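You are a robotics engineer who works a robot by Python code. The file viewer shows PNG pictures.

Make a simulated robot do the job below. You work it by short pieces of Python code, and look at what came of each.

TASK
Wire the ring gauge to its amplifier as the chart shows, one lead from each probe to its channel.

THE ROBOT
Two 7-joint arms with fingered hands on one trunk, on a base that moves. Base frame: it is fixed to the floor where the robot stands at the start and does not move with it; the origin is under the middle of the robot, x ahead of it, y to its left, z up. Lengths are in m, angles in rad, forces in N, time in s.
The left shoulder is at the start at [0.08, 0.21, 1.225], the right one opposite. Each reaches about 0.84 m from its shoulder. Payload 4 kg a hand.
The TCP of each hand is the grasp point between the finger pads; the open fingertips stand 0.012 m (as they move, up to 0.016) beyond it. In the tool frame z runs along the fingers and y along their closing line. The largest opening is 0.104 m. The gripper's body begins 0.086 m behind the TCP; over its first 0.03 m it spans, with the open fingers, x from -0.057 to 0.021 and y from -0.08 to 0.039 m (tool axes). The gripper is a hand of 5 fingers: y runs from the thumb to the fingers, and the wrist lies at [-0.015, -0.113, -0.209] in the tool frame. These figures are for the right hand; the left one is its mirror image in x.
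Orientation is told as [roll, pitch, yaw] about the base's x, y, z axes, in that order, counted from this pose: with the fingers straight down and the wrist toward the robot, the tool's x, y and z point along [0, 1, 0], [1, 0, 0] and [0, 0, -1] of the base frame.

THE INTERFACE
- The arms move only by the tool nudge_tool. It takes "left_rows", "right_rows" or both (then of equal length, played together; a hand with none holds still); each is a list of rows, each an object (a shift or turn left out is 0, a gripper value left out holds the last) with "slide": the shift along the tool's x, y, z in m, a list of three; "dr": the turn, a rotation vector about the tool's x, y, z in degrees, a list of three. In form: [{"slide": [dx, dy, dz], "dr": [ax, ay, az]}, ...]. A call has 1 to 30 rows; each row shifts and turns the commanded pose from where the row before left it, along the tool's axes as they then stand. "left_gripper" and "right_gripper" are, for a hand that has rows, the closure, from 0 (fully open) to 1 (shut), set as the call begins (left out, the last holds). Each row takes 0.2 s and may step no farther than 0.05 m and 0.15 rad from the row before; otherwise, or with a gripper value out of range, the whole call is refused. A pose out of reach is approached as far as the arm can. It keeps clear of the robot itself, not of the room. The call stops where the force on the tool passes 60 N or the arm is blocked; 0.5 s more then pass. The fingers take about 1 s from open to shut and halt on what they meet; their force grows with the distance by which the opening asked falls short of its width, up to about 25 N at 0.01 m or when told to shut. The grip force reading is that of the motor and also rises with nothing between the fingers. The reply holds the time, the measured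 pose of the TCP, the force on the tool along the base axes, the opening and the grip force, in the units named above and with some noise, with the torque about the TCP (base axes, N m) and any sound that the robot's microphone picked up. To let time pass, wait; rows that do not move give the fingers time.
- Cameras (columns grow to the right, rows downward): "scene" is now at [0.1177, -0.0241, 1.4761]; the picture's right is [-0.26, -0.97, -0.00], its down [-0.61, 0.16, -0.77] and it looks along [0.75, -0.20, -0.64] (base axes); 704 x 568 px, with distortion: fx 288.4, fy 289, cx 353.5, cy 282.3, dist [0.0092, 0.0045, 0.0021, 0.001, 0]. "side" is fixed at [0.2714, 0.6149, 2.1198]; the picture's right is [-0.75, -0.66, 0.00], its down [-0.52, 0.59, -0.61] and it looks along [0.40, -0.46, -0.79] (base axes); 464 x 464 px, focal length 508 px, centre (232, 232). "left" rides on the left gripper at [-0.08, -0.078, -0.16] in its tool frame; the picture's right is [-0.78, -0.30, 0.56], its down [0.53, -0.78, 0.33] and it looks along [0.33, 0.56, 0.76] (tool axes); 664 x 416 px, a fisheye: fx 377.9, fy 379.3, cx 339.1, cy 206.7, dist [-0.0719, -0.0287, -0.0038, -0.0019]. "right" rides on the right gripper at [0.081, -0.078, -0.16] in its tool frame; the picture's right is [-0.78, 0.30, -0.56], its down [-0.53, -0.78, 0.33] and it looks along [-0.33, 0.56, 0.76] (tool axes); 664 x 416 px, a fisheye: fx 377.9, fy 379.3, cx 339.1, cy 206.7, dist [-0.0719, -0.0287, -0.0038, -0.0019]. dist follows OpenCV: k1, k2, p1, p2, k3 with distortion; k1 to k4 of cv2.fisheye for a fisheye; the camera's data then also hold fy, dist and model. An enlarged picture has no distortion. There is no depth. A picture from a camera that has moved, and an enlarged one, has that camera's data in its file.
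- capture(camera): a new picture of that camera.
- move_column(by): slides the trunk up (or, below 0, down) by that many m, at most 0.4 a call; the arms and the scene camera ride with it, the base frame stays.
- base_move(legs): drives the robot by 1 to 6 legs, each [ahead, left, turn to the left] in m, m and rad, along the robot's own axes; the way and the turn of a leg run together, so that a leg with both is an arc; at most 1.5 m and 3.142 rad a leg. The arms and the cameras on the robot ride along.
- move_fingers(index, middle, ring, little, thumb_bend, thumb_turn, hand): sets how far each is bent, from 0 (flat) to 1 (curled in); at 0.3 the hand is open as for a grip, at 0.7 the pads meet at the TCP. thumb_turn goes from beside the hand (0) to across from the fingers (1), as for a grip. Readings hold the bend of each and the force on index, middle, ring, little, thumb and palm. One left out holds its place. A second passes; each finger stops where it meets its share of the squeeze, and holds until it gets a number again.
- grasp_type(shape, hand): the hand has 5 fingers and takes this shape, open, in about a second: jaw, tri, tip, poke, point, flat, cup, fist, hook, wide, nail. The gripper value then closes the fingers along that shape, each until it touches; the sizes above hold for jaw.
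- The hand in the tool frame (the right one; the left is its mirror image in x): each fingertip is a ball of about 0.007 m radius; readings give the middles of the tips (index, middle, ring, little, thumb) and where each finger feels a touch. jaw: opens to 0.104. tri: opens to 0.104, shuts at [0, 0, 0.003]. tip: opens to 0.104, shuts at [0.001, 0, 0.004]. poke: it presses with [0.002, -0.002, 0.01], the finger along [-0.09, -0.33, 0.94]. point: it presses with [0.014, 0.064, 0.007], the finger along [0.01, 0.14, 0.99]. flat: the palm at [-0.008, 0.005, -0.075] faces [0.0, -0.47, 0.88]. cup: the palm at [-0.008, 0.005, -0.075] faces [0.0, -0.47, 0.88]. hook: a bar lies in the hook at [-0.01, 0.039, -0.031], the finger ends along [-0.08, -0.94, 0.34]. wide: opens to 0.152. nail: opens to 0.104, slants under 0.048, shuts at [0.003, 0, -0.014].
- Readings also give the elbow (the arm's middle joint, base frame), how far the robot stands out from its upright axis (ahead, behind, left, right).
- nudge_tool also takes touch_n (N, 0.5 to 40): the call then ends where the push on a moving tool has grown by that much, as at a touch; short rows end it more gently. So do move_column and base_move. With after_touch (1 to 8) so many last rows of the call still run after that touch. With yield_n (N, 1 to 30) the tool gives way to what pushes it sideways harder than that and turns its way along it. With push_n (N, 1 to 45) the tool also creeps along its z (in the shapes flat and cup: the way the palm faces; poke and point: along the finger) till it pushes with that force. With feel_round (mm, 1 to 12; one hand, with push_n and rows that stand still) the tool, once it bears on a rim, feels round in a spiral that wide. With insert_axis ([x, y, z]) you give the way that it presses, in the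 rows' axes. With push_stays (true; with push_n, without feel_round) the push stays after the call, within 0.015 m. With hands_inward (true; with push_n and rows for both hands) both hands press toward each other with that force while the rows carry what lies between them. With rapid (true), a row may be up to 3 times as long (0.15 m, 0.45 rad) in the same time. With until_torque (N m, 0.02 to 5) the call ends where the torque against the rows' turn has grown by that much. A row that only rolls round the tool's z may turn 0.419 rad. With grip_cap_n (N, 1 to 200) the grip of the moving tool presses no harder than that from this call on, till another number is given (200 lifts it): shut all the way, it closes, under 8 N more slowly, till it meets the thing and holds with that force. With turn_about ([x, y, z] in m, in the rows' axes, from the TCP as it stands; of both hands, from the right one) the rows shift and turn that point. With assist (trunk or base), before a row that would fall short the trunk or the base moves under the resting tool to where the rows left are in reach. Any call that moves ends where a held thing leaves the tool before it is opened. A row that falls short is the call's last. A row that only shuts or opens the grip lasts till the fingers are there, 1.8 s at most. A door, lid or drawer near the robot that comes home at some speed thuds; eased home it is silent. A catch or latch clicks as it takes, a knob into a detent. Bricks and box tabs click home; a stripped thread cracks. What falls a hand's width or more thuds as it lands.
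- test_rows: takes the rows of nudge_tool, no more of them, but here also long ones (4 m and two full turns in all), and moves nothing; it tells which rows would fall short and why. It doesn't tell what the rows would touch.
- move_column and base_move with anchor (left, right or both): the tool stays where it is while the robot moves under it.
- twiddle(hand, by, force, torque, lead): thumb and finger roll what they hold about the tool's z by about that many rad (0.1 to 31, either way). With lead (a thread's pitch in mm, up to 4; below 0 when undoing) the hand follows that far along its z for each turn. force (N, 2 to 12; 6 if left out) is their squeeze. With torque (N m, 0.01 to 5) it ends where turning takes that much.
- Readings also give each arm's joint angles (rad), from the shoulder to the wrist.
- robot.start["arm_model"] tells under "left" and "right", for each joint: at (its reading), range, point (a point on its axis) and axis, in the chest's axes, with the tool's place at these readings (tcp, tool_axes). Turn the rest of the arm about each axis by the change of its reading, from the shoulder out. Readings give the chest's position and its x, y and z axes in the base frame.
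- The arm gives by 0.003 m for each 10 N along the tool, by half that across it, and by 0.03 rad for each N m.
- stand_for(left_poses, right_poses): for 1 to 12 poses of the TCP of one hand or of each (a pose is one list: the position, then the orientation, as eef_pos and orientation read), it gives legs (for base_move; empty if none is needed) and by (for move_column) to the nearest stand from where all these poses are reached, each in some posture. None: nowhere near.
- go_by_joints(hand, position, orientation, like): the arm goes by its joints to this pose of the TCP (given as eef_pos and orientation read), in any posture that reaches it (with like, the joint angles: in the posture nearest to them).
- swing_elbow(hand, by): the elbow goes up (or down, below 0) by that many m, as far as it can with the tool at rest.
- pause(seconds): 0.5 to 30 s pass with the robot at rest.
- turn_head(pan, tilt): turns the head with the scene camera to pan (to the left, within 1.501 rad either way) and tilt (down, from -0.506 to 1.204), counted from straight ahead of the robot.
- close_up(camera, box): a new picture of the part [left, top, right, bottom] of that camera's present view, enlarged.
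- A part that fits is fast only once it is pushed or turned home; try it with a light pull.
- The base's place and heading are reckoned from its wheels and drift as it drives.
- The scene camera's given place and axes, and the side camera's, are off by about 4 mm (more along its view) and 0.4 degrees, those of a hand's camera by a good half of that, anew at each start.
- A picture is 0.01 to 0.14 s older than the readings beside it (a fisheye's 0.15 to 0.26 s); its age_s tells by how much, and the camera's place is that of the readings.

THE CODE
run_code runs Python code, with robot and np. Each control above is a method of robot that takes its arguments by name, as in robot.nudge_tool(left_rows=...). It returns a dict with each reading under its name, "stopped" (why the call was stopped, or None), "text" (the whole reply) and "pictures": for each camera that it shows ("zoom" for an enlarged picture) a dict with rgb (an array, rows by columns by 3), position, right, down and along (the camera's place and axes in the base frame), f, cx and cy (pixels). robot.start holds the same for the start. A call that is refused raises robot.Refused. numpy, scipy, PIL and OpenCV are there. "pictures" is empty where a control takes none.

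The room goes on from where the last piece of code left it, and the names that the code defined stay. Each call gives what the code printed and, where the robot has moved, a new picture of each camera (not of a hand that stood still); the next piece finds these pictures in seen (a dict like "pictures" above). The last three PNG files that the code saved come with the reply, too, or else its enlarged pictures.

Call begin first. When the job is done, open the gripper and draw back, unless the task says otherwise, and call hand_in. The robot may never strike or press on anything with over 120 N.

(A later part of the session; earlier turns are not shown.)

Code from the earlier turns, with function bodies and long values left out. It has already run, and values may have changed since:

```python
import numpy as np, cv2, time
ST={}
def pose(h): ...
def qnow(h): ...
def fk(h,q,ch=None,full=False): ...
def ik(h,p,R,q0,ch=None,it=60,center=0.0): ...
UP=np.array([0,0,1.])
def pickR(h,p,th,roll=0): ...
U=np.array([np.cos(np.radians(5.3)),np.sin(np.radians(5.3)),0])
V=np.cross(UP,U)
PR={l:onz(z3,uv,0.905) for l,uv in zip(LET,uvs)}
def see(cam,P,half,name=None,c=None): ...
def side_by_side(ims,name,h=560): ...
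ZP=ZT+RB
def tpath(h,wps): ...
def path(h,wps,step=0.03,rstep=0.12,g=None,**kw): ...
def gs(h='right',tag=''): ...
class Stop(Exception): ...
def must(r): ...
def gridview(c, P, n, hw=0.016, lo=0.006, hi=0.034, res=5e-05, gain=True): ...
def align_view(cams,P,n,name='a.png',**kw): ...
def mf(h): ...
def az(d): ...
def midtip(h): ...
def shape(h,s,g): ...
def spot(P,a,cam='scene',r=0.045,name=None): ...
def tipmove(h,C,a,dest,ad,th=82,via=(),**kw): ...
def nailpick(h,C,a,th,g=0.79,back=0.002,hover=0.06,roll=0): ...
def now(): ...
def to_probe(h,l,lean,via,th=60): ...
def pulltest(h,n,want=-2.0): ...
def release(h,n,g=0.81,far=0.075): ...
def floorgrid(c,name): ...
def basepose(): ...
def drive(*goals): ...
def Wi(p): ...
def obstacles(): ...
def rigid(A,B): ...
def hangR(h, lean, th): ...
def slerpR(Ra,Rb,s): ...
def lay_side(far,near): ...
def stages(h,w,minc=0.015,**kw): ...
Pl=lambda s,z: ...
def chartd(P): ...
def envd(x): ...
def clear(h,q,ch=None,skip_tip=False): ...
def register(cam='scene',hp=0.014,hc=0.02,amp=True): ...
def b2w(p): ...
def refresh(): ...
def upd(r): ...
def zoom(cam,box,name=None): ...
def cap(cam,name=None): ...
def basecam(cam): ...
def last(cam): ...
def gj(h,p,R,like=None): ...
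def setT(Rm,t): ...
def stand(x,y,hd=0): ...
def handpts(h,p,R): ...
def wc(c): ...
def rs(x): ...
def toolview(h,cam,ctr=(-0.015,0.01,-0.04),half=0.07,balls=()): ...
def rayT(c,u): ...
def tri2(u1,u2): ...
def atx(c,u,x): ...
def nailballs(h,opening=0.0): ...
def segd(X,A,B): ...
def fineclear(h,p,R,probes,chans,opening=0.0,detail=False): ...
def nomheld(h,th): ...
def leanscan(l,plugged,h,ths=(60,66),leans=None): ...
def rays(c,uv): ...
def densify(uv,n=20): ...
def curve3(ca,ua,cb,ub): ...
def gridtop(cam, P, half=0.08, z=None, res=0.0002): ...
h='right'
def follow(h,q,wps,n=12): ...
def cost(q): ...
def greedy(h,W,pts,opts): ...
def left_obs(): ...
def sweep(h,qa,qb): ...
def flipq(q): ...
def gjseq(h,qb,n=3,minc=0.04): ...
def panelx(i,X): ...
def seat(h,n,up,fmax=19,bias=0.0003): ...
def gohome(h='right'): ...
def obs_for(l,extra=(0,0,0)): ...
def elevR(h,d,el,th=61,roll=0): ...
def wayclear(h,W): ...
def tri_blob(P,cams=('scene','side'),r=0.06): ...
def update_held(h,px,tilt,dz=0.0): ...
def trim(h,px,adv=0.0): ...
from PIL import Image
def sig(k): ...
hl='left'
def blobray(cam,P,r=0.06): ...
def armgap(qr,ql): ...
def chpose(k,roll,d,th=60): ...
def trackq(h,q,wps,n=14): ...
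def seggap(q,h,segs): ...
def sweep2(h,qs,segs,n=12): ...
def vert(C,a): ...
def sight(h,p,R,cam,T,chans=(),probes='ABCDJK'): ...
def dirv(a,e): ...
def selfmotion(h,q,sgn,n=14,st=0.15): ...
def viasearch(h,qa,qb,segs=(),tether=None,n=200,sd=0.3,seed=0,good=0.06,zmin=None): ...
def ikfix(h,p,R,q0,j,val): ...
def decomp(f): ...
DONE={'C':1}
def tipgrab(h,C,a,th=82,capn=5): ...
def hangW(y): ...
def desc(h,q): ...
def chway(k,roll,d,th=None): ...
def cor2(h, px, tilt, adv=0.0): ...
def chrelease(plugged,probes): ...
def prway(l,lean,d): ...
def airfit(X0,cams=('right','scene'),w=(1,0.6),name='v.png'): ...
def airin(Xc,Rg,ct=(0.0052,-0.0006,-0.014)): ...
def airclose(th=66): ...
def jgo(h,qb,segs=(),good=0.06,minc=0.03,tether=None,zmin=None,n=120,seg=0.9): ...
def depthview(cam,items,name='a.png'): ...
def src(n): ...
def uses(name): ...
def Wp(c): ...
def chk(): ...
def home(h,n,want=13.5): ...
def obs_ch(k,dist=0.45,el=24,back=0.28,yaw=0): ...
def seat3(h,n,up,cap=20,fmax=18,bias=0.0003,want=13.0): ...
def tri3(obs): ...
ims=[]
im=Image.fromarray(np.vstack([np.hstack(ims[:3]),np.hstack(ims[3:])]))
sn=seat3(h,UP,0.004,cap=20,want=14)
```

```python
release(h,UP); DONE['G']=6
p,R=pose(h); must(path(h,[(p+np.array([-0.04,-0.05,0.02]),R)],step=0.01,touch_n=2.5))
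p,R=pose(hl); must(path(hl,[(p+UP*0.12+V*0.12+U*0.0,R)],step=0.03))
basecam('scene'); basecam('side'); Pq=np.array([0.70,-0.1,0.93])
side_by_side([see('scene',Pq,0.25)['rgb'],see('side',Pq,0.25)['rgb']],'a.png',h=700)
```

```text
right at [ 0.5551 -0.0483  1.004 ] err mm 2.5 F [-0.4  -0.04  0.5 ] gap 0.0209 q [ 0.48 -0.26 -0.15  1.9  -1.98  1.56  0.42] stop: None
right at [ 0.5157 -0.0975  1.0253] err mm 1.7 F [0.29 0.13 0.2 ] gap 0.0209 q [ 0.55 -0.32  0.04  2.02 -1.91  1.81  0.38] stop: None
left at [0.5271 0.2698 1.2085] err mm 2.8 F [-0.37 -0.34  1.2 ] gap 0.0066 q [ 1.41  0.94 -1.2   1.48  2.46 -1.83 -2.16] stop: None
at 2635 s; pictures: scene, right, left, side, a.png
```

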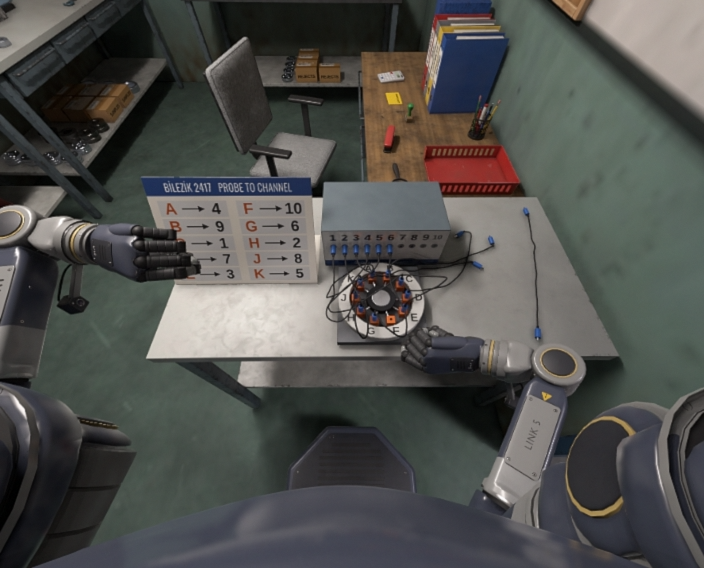

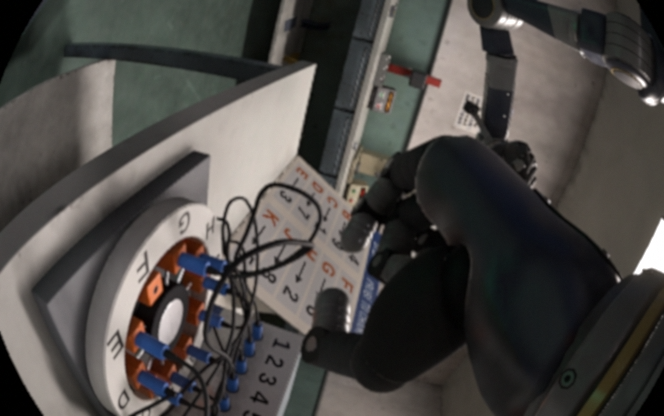

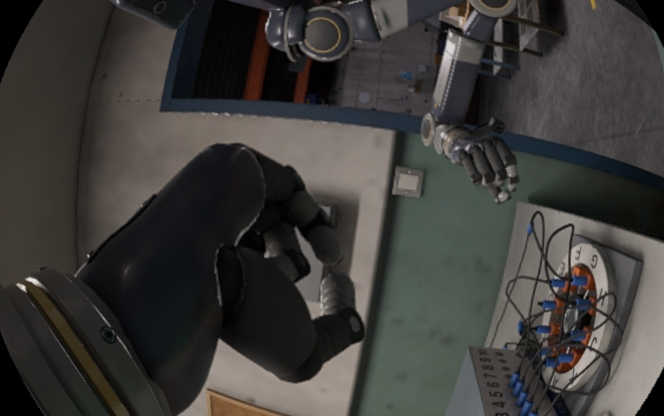

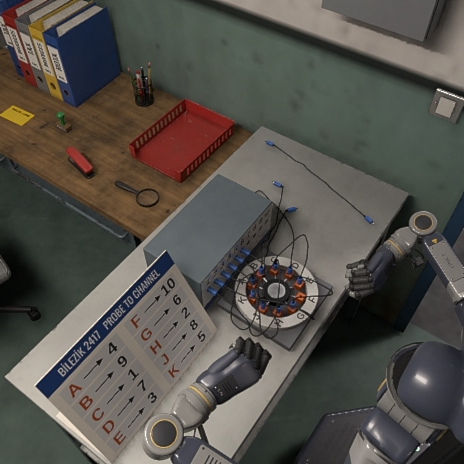

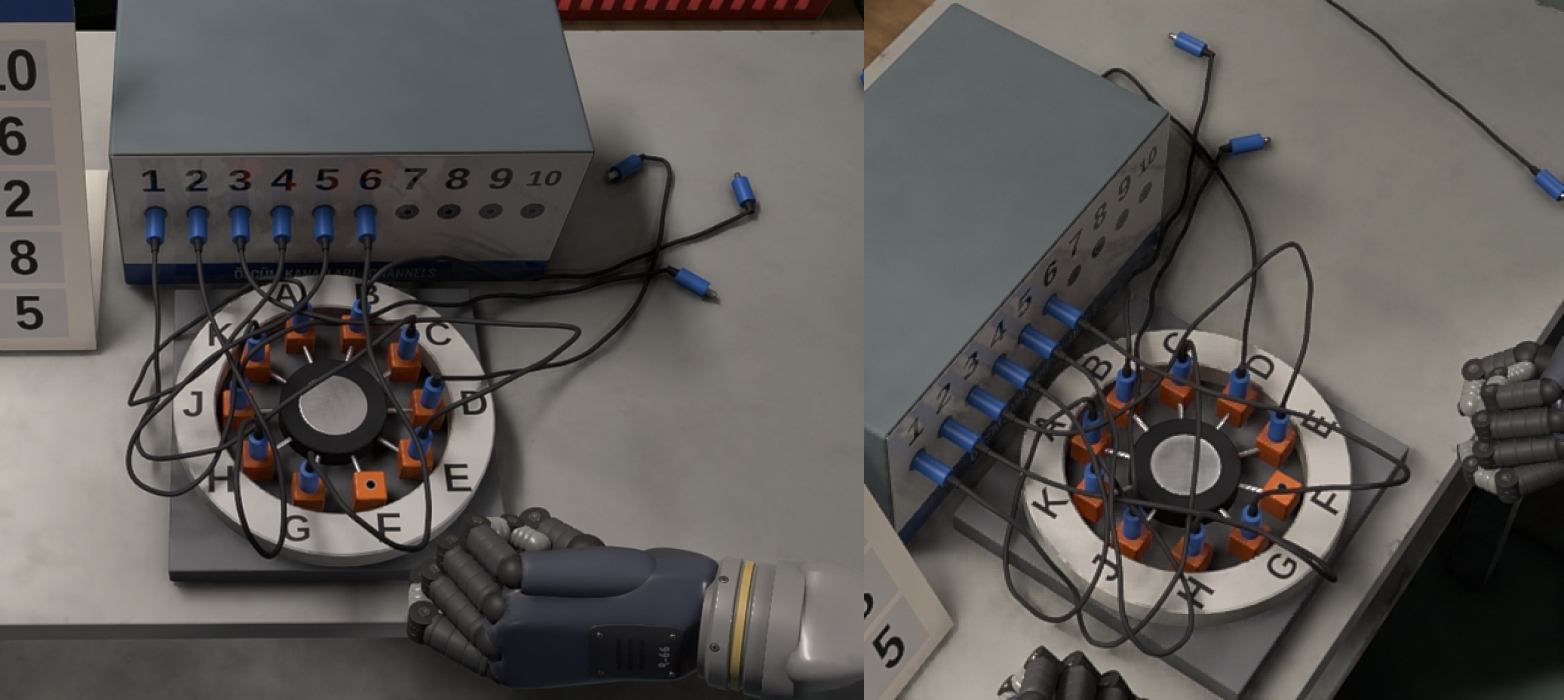

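```python
hp=[(np.array([0.53,0.015,0.985]),np.array([0.62,0.02,0.99])),(np.array([0.64,-0.11,0.97]),np.array([0.68,-0.2,1.02])),(np.array([0.52,-0.06,1.02]),np.array([0.65,-0.06,1.0]))]
p,R=pose(h); must(path(h,[(np.array([0.52,-0.12,1.10]),R),(np.array([0.58,-0.11,1.17]),R)],step=0.03))
r=upd(robot.base_move(legs=[[0.07,0,0]])); print(r['stopped'])
try: register()
except Stop as e: print(e)
Rq=pickR(h,az(90),75); pq=np.array([0.76,-0.30,1.12])
qb,e=ik(h,pq,Rq,np.array([1.18,1.24,-1.51,1.47,1.2,-1.9,0.6])); print(qb,e,clear(h,qb),sweep2(h,[qnow(h),qb],hp))
for t in np.linspace(0,1,6):
    q=qnow(h)+(qb-qnow(h))*t; print(np.round(q,2),np.round(fk(h,q)[0],3),clear(h,q))
```

```text
right at [ 0.5804 -0.1114  1.1701] err mm 1.4 F [-0.53  0.25 -0.2 ] gap 0.0209 q [ 0.49  0.21  0.03  2.12 -1.76  1.93  1.03] stop: None
None
resid mm [0.3 0.1 0.2 0.3]
few holes
[ 1.42    1.0555 -1.2544  1.7395  1.1522 -1.2407  0.3174] 7.021587577894183e-07 (0.148, 'amp', 0) [((0.148, 'amp', 0), np.float64(0.368), 0.145)]
[ 0.49  0.21  0.03  2.12 -1.76  1.93  1.03] [ 0.65  -0.105  1.172] (0.196, 'table', 7)
[ 0.68  0.38 -0.22  2.05 -1.17  1.3   0.89] [ 0.685 -0.092  1.38 ] (0.189, 'table', 7)
[ 0.86  0.55 -0.48  1.97 -0.59  0.66  0.75] [ 0.716 -0.181  1.509] (0.201, 'table', 7)
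[ 1.05  0.72 -0.74  1.89 -0.01  0.03  0.6 ] [ 0.82  -0.269  1.485] (0.198, 'cab', 9)
[ 1.23  0.89 -1.    1.82  0.57 -0.61  0.46] [ 0.88  -0.298  1.31 ] (0.178, 'cab', 9)
[ 1.42  1.06 -1.25  1.74  1.15 -1.24  0.32] [ 0.76 -0.3   1.12] (0.148, 'amp', 0)
at 2639 s; pictures: scene, right, left, side, 3652_zoom.png, 3653_zoom.png, 3654_zoom.png
```

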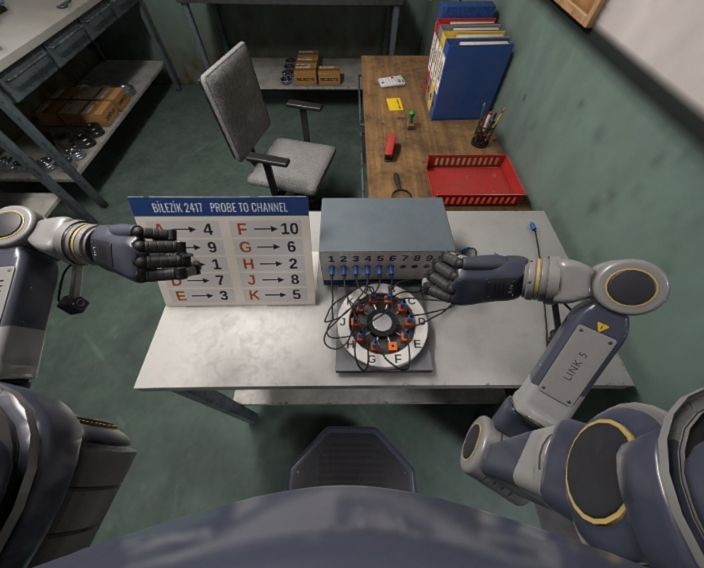

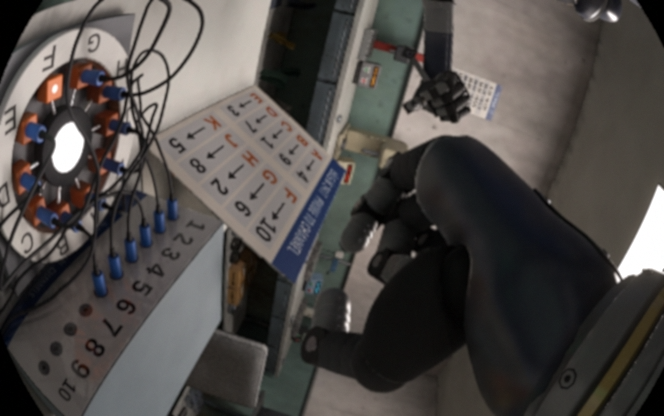

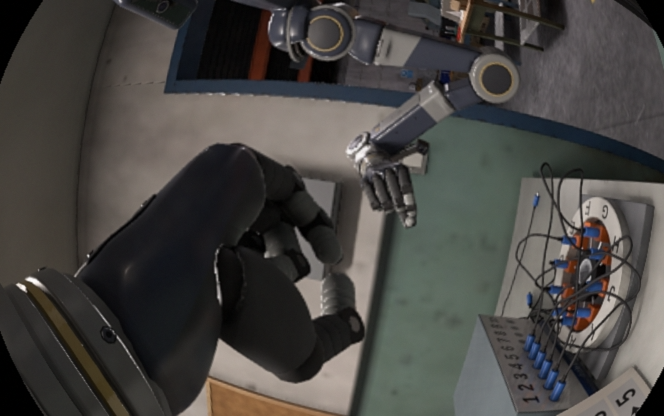

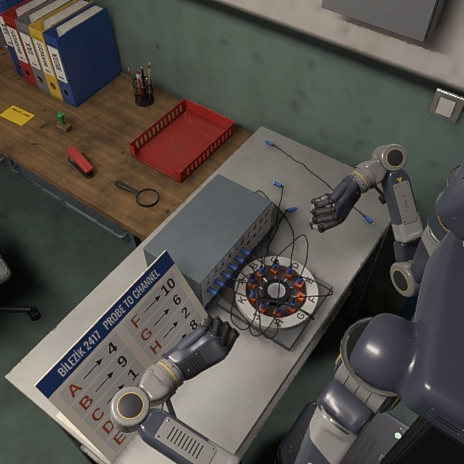

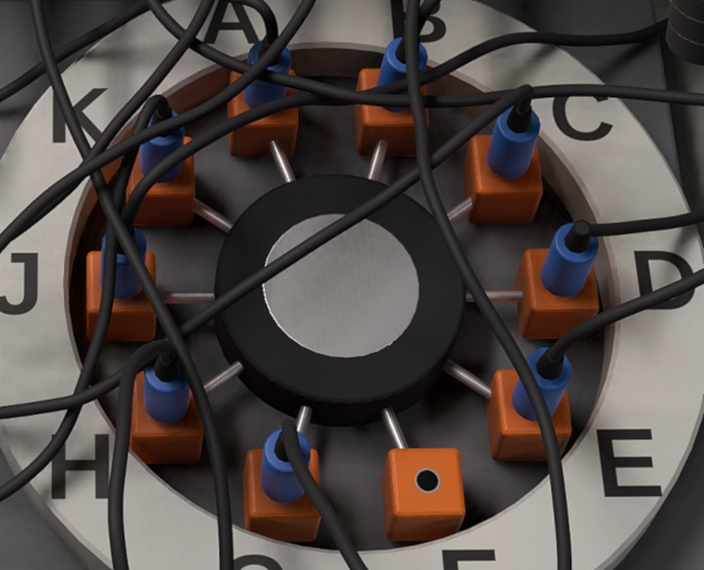

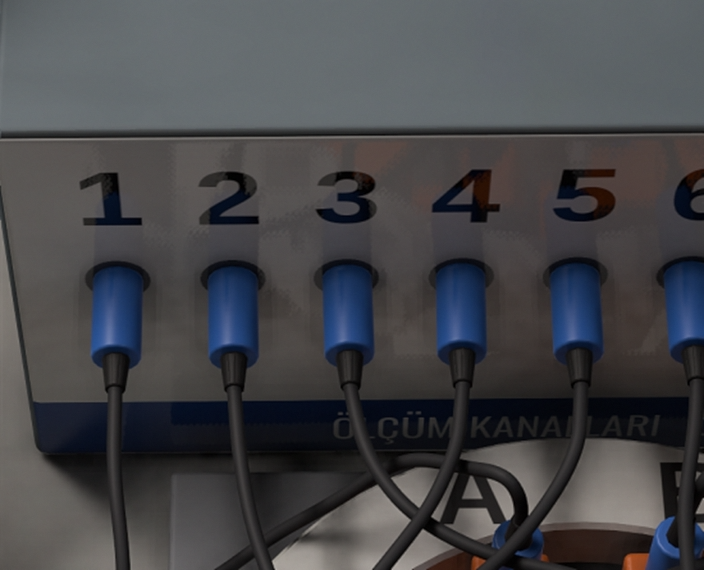

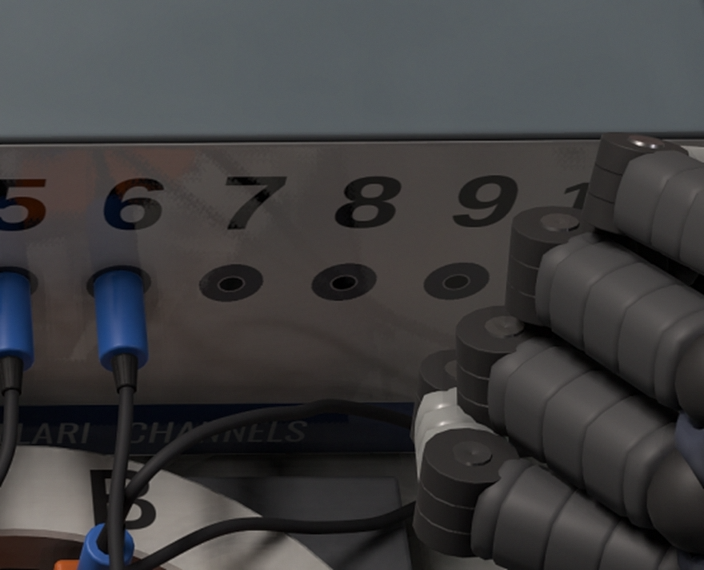

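```python
def jsteps(h,qb,ts,segs=(),minc=0.06):
    qa=qnow(h)
    for t in ts:
        q=qa+(qb-qa)*t; S=sweep2(h,[qnow(h),q],list(segs))[0]
        if S[0][0]<minc or S[1]<minc: raise Stop('not clear %s'%(S,))
        try: must(gj(h,*fk(h,q),q))
        except robot.Refused as e: print('refused',t,e)
jsteps(h,qb,(0.3,0.62,1.0),hp)
try: register()
except Stop as e: print(e)
print(qnow(h))
```

```text
refused 0.3 it found no way there; nothing moved
refused 0.62 it found no way there; nothing moved
right gj [ 0.7612 -0.3009  1.1204] q [ 1.4   1.01 -1.2   1.75  1.11 -1.29  0.3 ] elbow [ 0.385 -0.443  1.19 ] stop None
resid mm [0.4 0.1 0.2 0.2 0.1]
resid mm [0.4 0.1 0.2 0.2 0.1]
re-registered: yaw -0.02 ring shift mm [-0.4 -0.5  0. ]
[ 1.396  1.007 -1.197  1.747  1.112 -1.292  0.304]
at 2646 s; pictures: scene, right, side, 3660_zoom.png, 3661_zoom.png, 3662_zoom.png
```

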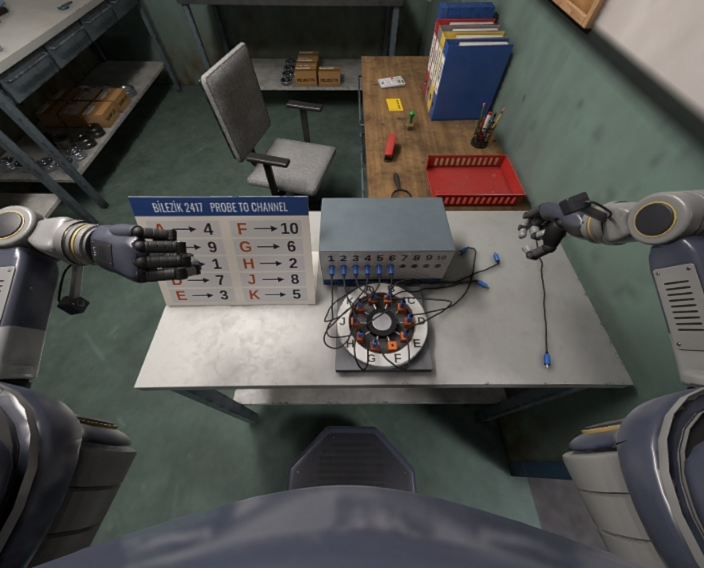

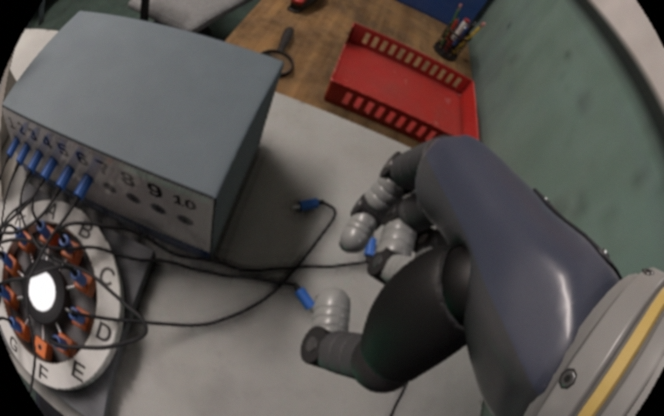

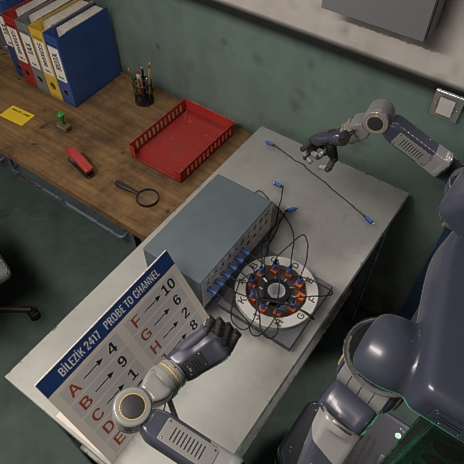

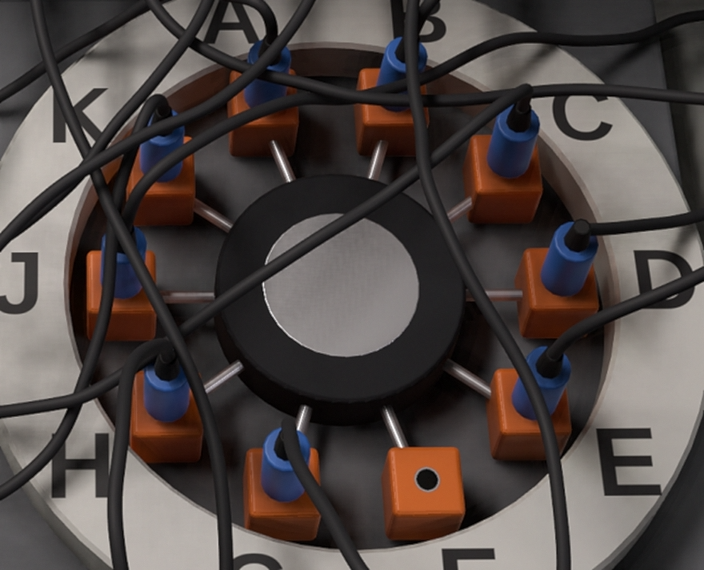

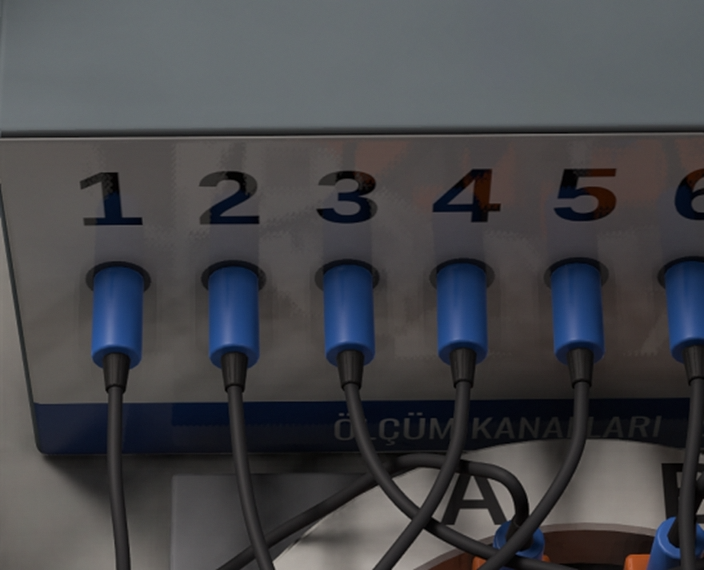

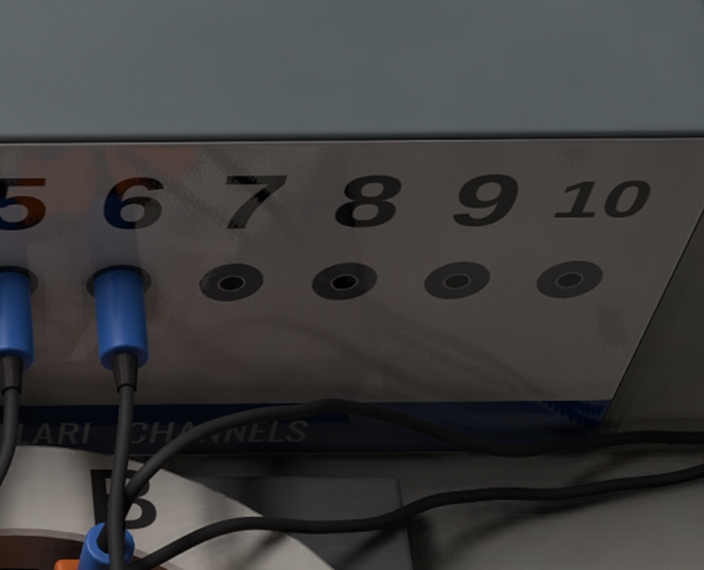

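```python
basecam('right'); basecam('scene')
Image.fromarray(see('right',np.array([0.80,-0.22,0.87]),0.16)['rgb']).save('a.png')
Image.fromarray(see('scene',np.array([0.82,-0.26,0.87]),0.15)['rgb']).save('b.png')
Cd,ad=spot(np.array([0.955,-0.29,ZP]),az(130),'right',r=0.04)
Cb,ab=spot(np.array([0.93,-0.385,ZP]),az(0),'scene',r=0.045)
Cj,aj=spot(np.array([0.82,-0.32,ZP]),az(240),'scene',r=0.04)
```

```text
spot [ 0.9592 -0.29    0.8575] az 131 [(173, 0.49)] others []
spot [ 0.9379 -0.3915  0.8575] az 7 [(198, 0.78)] others []
spot [ 0.8333 -0.332   0.8575] az 236 [(188, 0.7)] others []
at 2646 s; pictures: a.png, b.png
```

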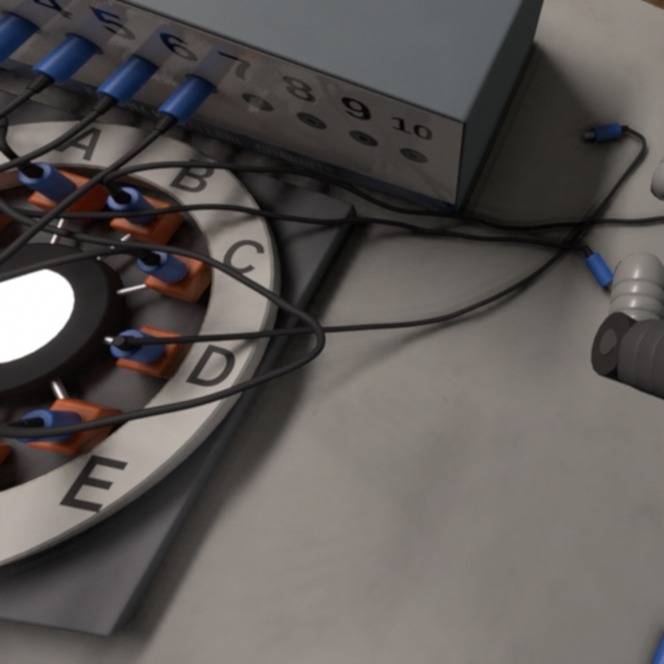

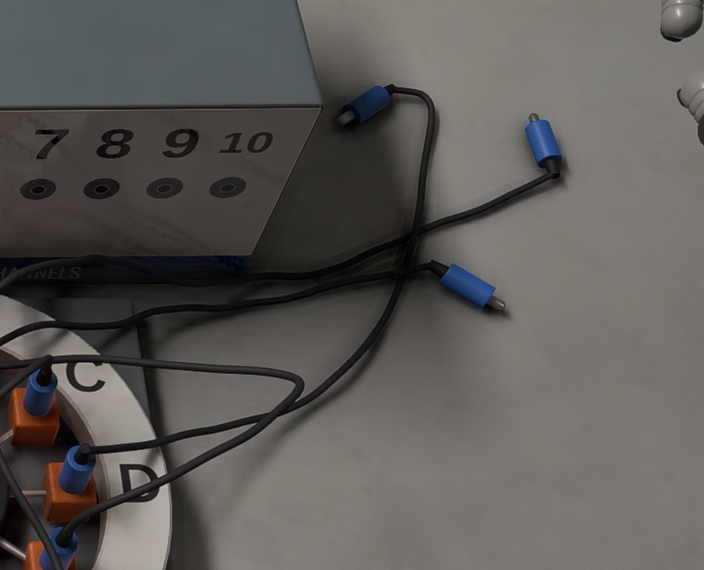

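```python
P_=np.array([0.85,-0.295,0.856]); basecam('side')
ims=[see('right',P_,0.035)['rgb'],see('scene',P_,0.035)['rgb']]
ims=[np.clip(i.astype(float)*2.0,0,255).astype(np.uint8) for i in ims]; side_by_side(ims,'a.png')
for a_,th,ro in ((131,82,0),(115,75,0),(105,70,0),(131,70,0)):
    R_=pickR(h,az(a_),th,ro); p_=Cd-R_@np.array([0,0,0.004]); q,e=ik(h,p_,R_,qnow(h)); print(a_,th,np.round(q,2),'%.0e'%e,clear(h,q,skip_tip=True),tpath(h,[(p_+UP*0.1,R_),(p_,R_)])[:150])
```

```text
131 82 [ 0.44  1.07 -1.    0.06  1.74 -0.82 -1.38] 5e-02 (0.035, 'amp', 4) right hand would fall short: row 1, 2 (row 1: joint 4 at its end (1 is at the shoulder); short by 0.026 m and 0.07 rad; the last pose is in reach with
115 75 [ 0.45  1.06 -0.95  0.06  1.73 -0.76 -1.13] 4e-02 (0.035, 'amp', 4) right hand would fall short: row 1, 2 (row 1: joint 4 at its end (1 is at the shoulder); short by 0.015 m and 0.035 rad; the last pose is in reach wit
105 70 [ 0.46  1.04 -0.91  0.06  1.74 -0.72 -0.99] 4e-02 (0.04, 'amp', 4) right hand would fall short: row 1, 2 (row 1: joint 4 at its end (1 is at the shoulder); short by 0.007 m and 0.0 rad; the last pose is in reach with 
131 70 [ 0.47  1.08 -0.99  0.06  1.77 -0.9  -1.31] 7e-02 (0.047, 'amp', 0) right hand would fall short: row 1, 2 (row 1: joint 4 at its end (1 is at the shoulder); short by 0.053 m and 0.157 rad; no clear posture reaches the
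at 2646 s; pictures: scene, side, a.png
```

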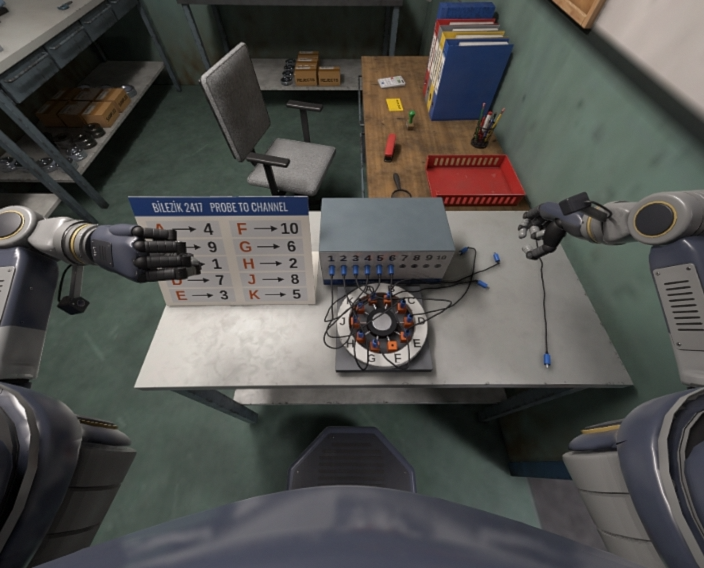

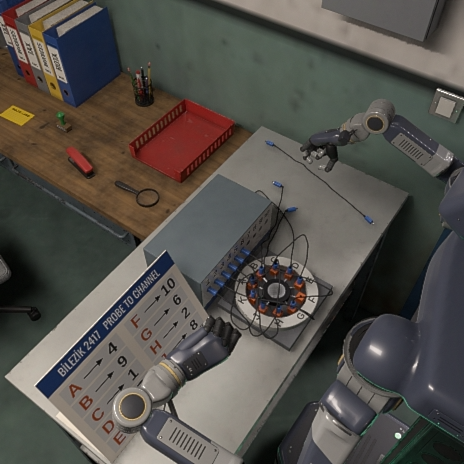

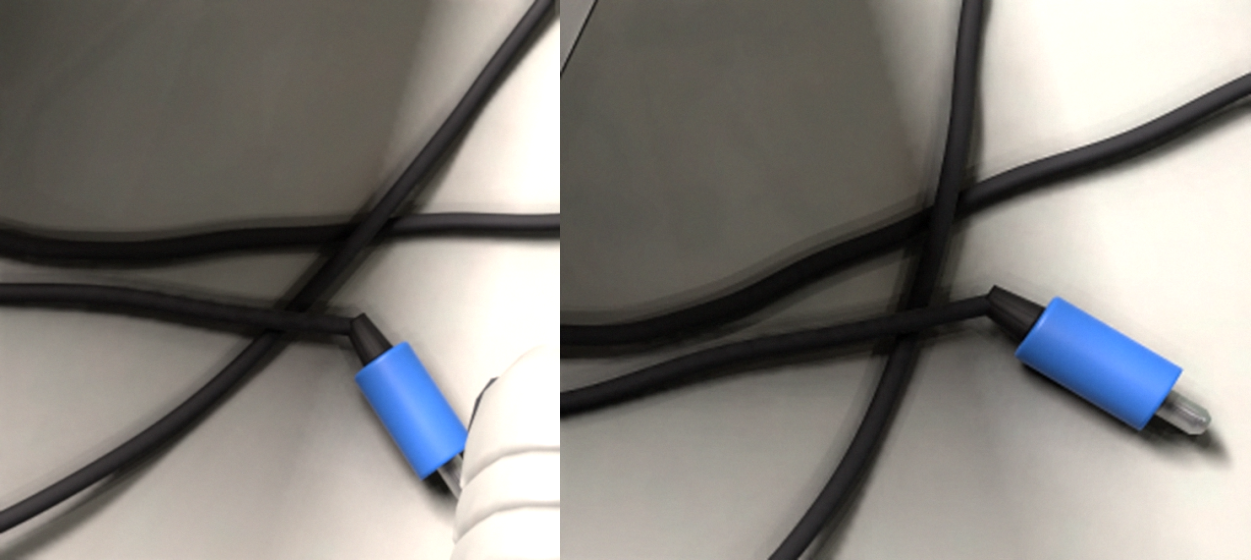

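```python
p,R=pose(h); must(path(h,[(np.array([0.70,-0.38,1.15]),R)],step=0.03))
p,R=pose(hl); must(path(hl,[(p+UP*0.05-U*0.03,R)],step=0.03))
B0=np.array(ST['robot x, y, heading']); print(B0)
r=upd(robot.base_move(legs=[[0.05,-0.08,0.0],[0,0,0.28]],touch_n=5)); print(r['stopped'],ST['robot x, y, heading'],pose(h)[0],pose(hl)[0],ST['right_elbow'],ST['left_elbow'])
```

```text
right at [ 0.6989 -0.3799  1.1501] err mm 1.1 F [-0.41  0.06  0.5 ] gap 0.0209 q [ 1.64  1.04 -1.1   1.76  1.32 -1.42  0.08] stop: None
left at [0.5675 0.2711 1.2593] err mm 1.7 F [0.3  0.03 0.6 ] gap 0.0066 q [ 1.48  0.99 -1.14  1.62  2.56 -1.81 -2.02] stop: None
[0.2434 0.0062 0.0803]
None [np.float64(0.29652333010314025), np.float64(-0.07030776081698106), np.float64(0.3623055364948963)] [ 0.8436 -0.3128  1.1499] [0.5379 0.2753 1.259 ] [ 0.503 -0.485  1.196] [0.213 0.392 1.184]
at 2654 s; pictures: scene, right, left, side
```

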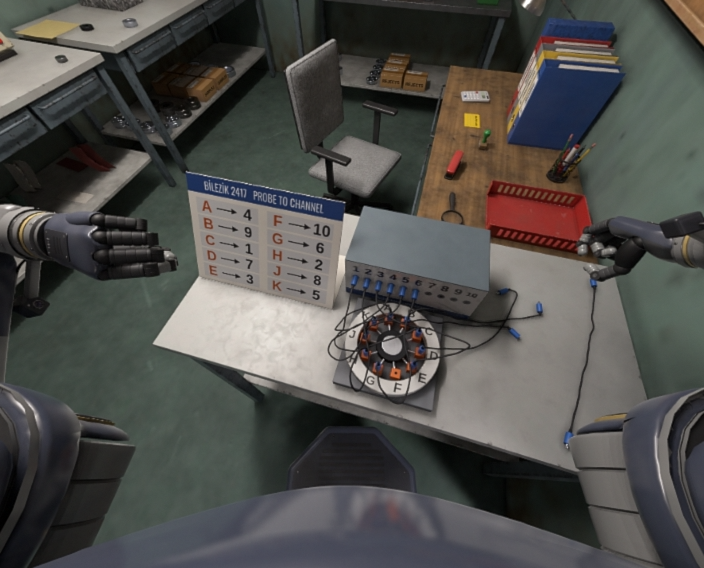

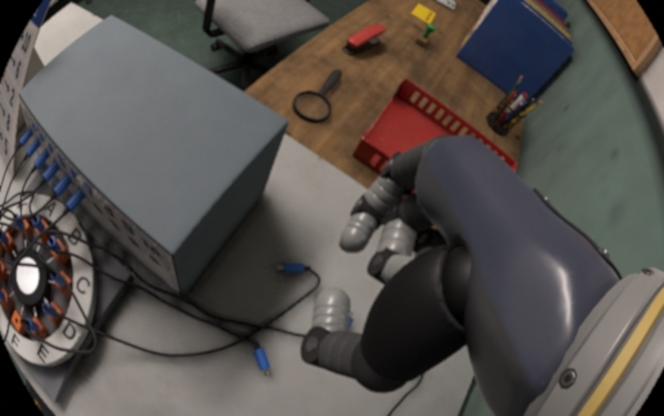

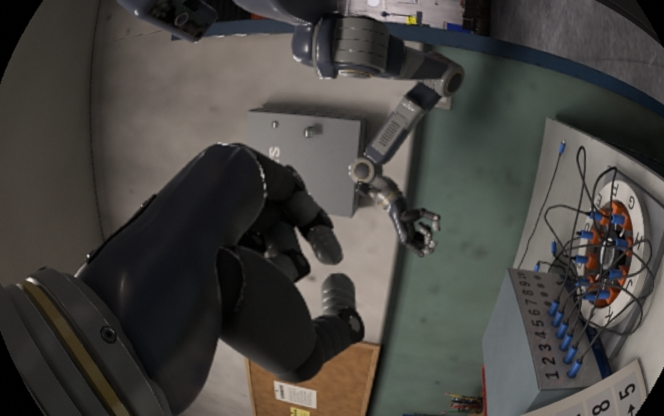

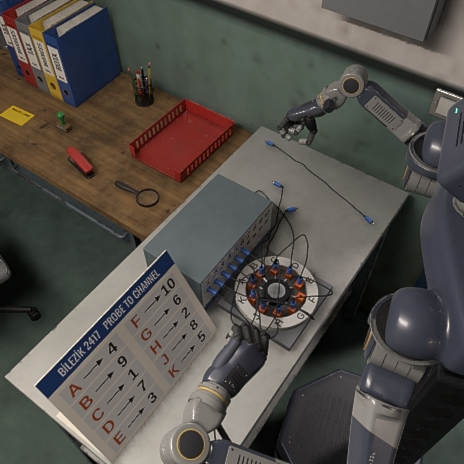

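```python
try: register()
except Stop as e: print(e)
Cj,aj=spot(Cj,aj,'scene',r=0.04); Cd,ad=spot(Cd,ad,'scene',r=0.04)
tm=np.array([0,0,0.004])
def P_of(C,R,dz=0): return (np.array([C[0],C[1],ZP+dz])-R@tm,R)
R1=pickR(h,-aj,82); R2=pickR(h,az(105),82); R3=pickR(h,az(150),82)
WJ=[P_of(Cj,R1,0.09),P_of(Cj,R1),P_of(Cj,R1,0.02),P_of((0.85,-0.305),R2,0.03),P_of((0.885,-0.272),R3,0.02),P_of((0.885,-0.272),R3)]
R4=pickR(h,ad,82); R5=pickR(h,az(80),82); R6_=pickR(h,az(30),82)
WD=[P_of(Cd,R4,0.09),P_of(Cd,R4),P_of(Cd,R4,0.04),P_of((0.90,-0.37),R5,0.05),P_of((0.80,-0.44),R6_,0.02),P_of((0.80,-0.44),R6_)]
for W_ in (WJ,WD):
    print(tpath(h,W_)[:200]); tq=trackq(h,qnow(h),W_); print(tq)
    if tq[0] is not None: print([clear(h,q,skip_tip=True) for q in tq[0]])
```

```text
resid mm [0.1 0.1 0.2 0.2 0.1]
resid mm [0.1 0.1 0.2 0.2 0.1]
re-registered: yaw 0.01 ring shift mm [-1.2 -0.2  0. ]
spot [ 0.8336 -0.3321  0.8575] az 236 [(191, 0.86)] others []
spot [ 0.9583 -0.2906  0.8575] az 131 [(217, 0.46)] others []
every row is in reach
([array([ 1.01,  0.05, -0.41,  1.79, -0.09, -1.19,  0.41]), array([ 0.81, -0.01, -0.19,  1.54, -0.12, -0.88,  0.42]), array([ 0.71, -0.01, -0.1 ,  1.6 , -0.11, -0.95,  0.42]), array([ 0.77,  0.2 ,  0.03,  1.43,  0.52, -1.22, -0.73]), array([ 0.83,  0.59, -0.22,  0.89,  0.78, -1.46, -1.37]), array([ 0.92,  0.62, -0.45,  0.81,  0.93, -1.36, -1.37])], 0.23)
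[(0.093, 'amp', 4), (0.019, 'amp', 4), (0.03, 'amp', 4), (0.074, 'table', 2), (0.028, 'amp', 0), (0.026, 'amp', 0)]
every row is in reach
([array([ 1.08,  0.87, -0.91,  0.88,  1.22, -1.18, -0.87]), array([ 0.93,  0.82, -0.78,  0.56,  1.25, -1.03, -1.14]), array([ 0.98,  0.8 , -0.75,  0.73,  1.15, -1.12, -1.02]), array([ 1.08,  0.33, -0.37,  1.36,  0.37, -1.05, -0.19]), array([ 0.83,  0.03, -0.01,  1.57, -0.29, -1.  ,  0.72]), array([ 0.73,  0.03,  0.09,  1.51, -0.3 , -0.94,  0.74])], 0.27)
[(0.065, 'amp', 0), (0.045, 'table', 2), (0.059, 'amp', 0), (0.091, 'amp', 4), (0.062, 'table', 2), (0.044, 'table', 2)]
at 2654 s; pictures: scene, side, 3695_zoom.png, 3697_zoom.png, 3699_zoom.png
```

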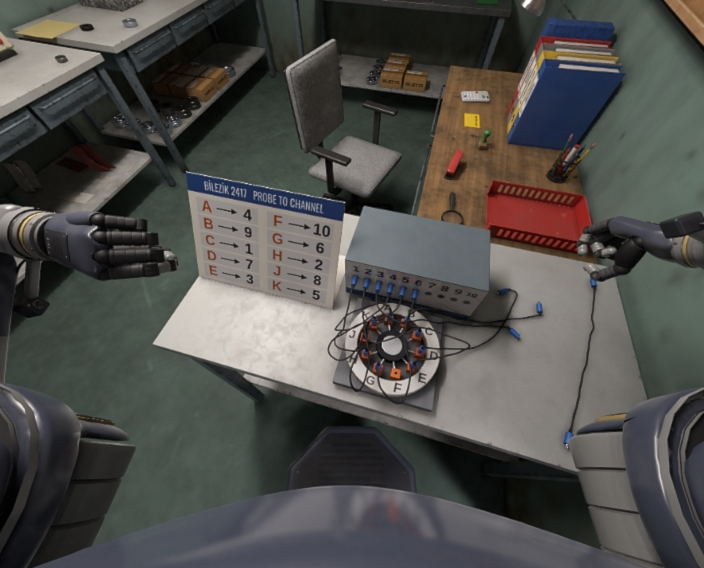

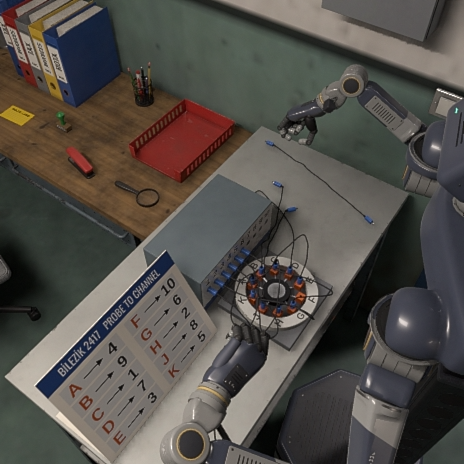

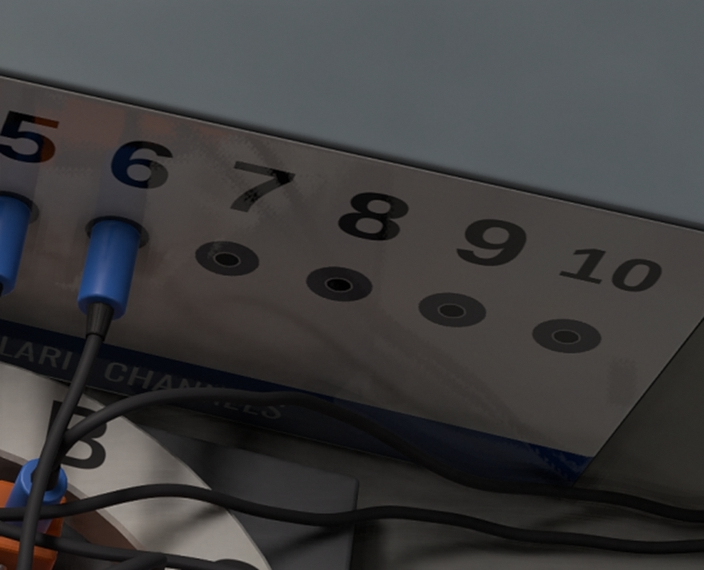

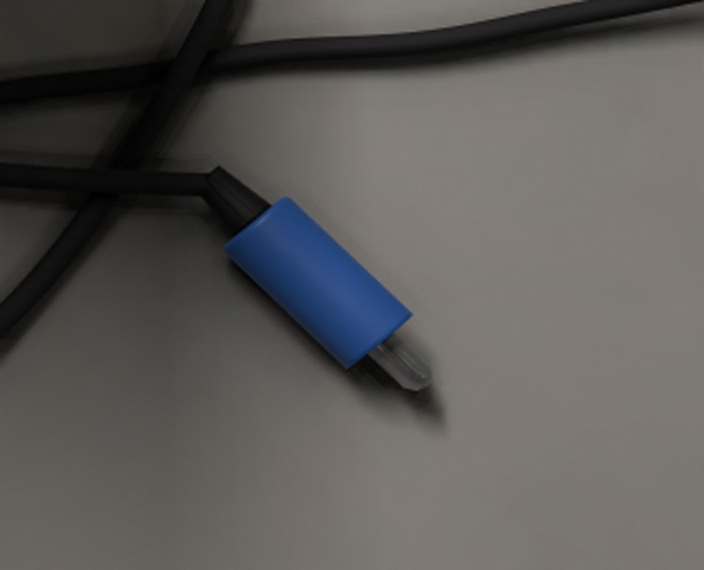

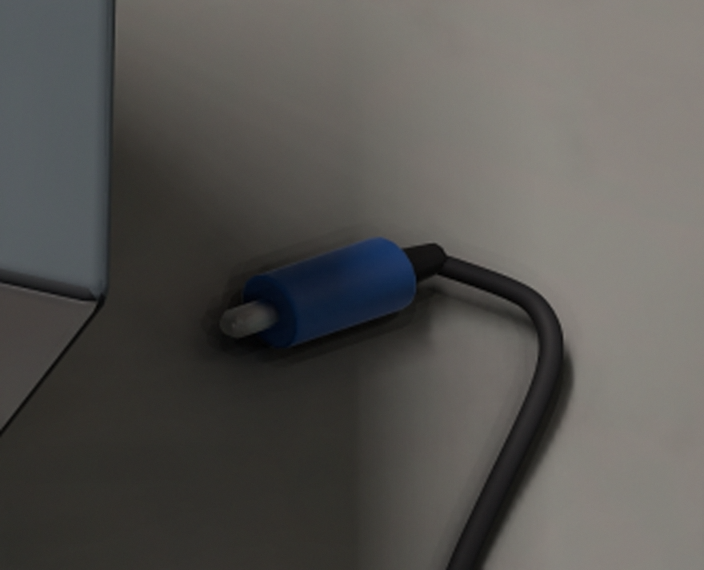

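```python
shape(h,'tip',0.77)
R1=pickR(h,-aj,75); R2=pickR(h,az(105),75); R3=pickR(h,az(150),75); tm=midtip(h)
must(path(h,[P_of(Cj,R1,0.12),P_of(Cj,R1,0.05)],step=0.03,rstep=0.14)); must(path(h,[P_of(Cj,R1,0.016)],step=0.01,touch_n=3))
basecam('right'); Cj,aj=spot(Cj,aj,'right',r=0.035,name='a.png')
tipgrab(h,Cj,-aj,th=75)
p,R=pose(h)
WJ=[(p+UP*0.02,R),P_of((0.852,-0.305),R2,0.03),P_of((0.892,-0.270),R3,0.016)]
must(path(h,WJ,step=0.012,rstep=0.12,touch_n=3)); gs(h,'moved')
basecam('right'); basecam('scene'); side_by_side([see('right',np.array([0.88,-0.28,0.86]),0.07)['rgb'],see('scene',np.array([0.87,-0.28,0.87]),0.1)['rgb']],'b.png')
```

```text
right at [ 0.8338 -0.3335  0.9108] err mm 0.3 F [ 0.52 -0.15  0.7 ] gap 0.0203 q [ 1.74 -0.04 -1.    1.7   0.06 -0.99  0.27] stop: None
right at [ 0.8331 -0.3337  0.8773] err mm 0.7 F [-0.09 -0.11 -0.3 ] gap 0.0203 q [ 1.6  -0.06 -0.84  1.6   0.07 -0.89  0.25] stop: None
spot [ 0.833  -0.3319  0.8575] az 235 [(163, 0.75)] others []
landed tips z 0.8587 0.8600 [0.5, 0.0, 0.0, 0.1, 0.0, 0.1] touch
shut gap 0.0084 f [5.6, 0.1, 0.0, 0.1, 6.0, 0.1] tips [0.0009 0.01   0.0044] [ 0.0002 -0.0142  0.0032] touch [[0.002, 0.0047, 0.0049], None, None, None, [-0.0007, -0.009, 0.0048]] 
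right at [ 0.894  -0.2708  0.8746] err mm 2.5 F [-0.33 -0.74 -0.7 ] gap 0.0083 q [ 1.    0.78 -0.81  0.66  1.27 -1.35 -1.3 ] stop: None
moved gap 0.0083 f [4.4, 0.0, 0.0, 0.1, 4.5, 0.0] tips [0.0009 0.01   0.0044] [ 0.0002 -0.0142  0.0032] touch [[-0.0006, 0.005, 0.0062], None, None, None, [0.0003, -0.0083, 0.0046]]
at 2671 s; pictures: scene, right, side, a.png, b.png
```

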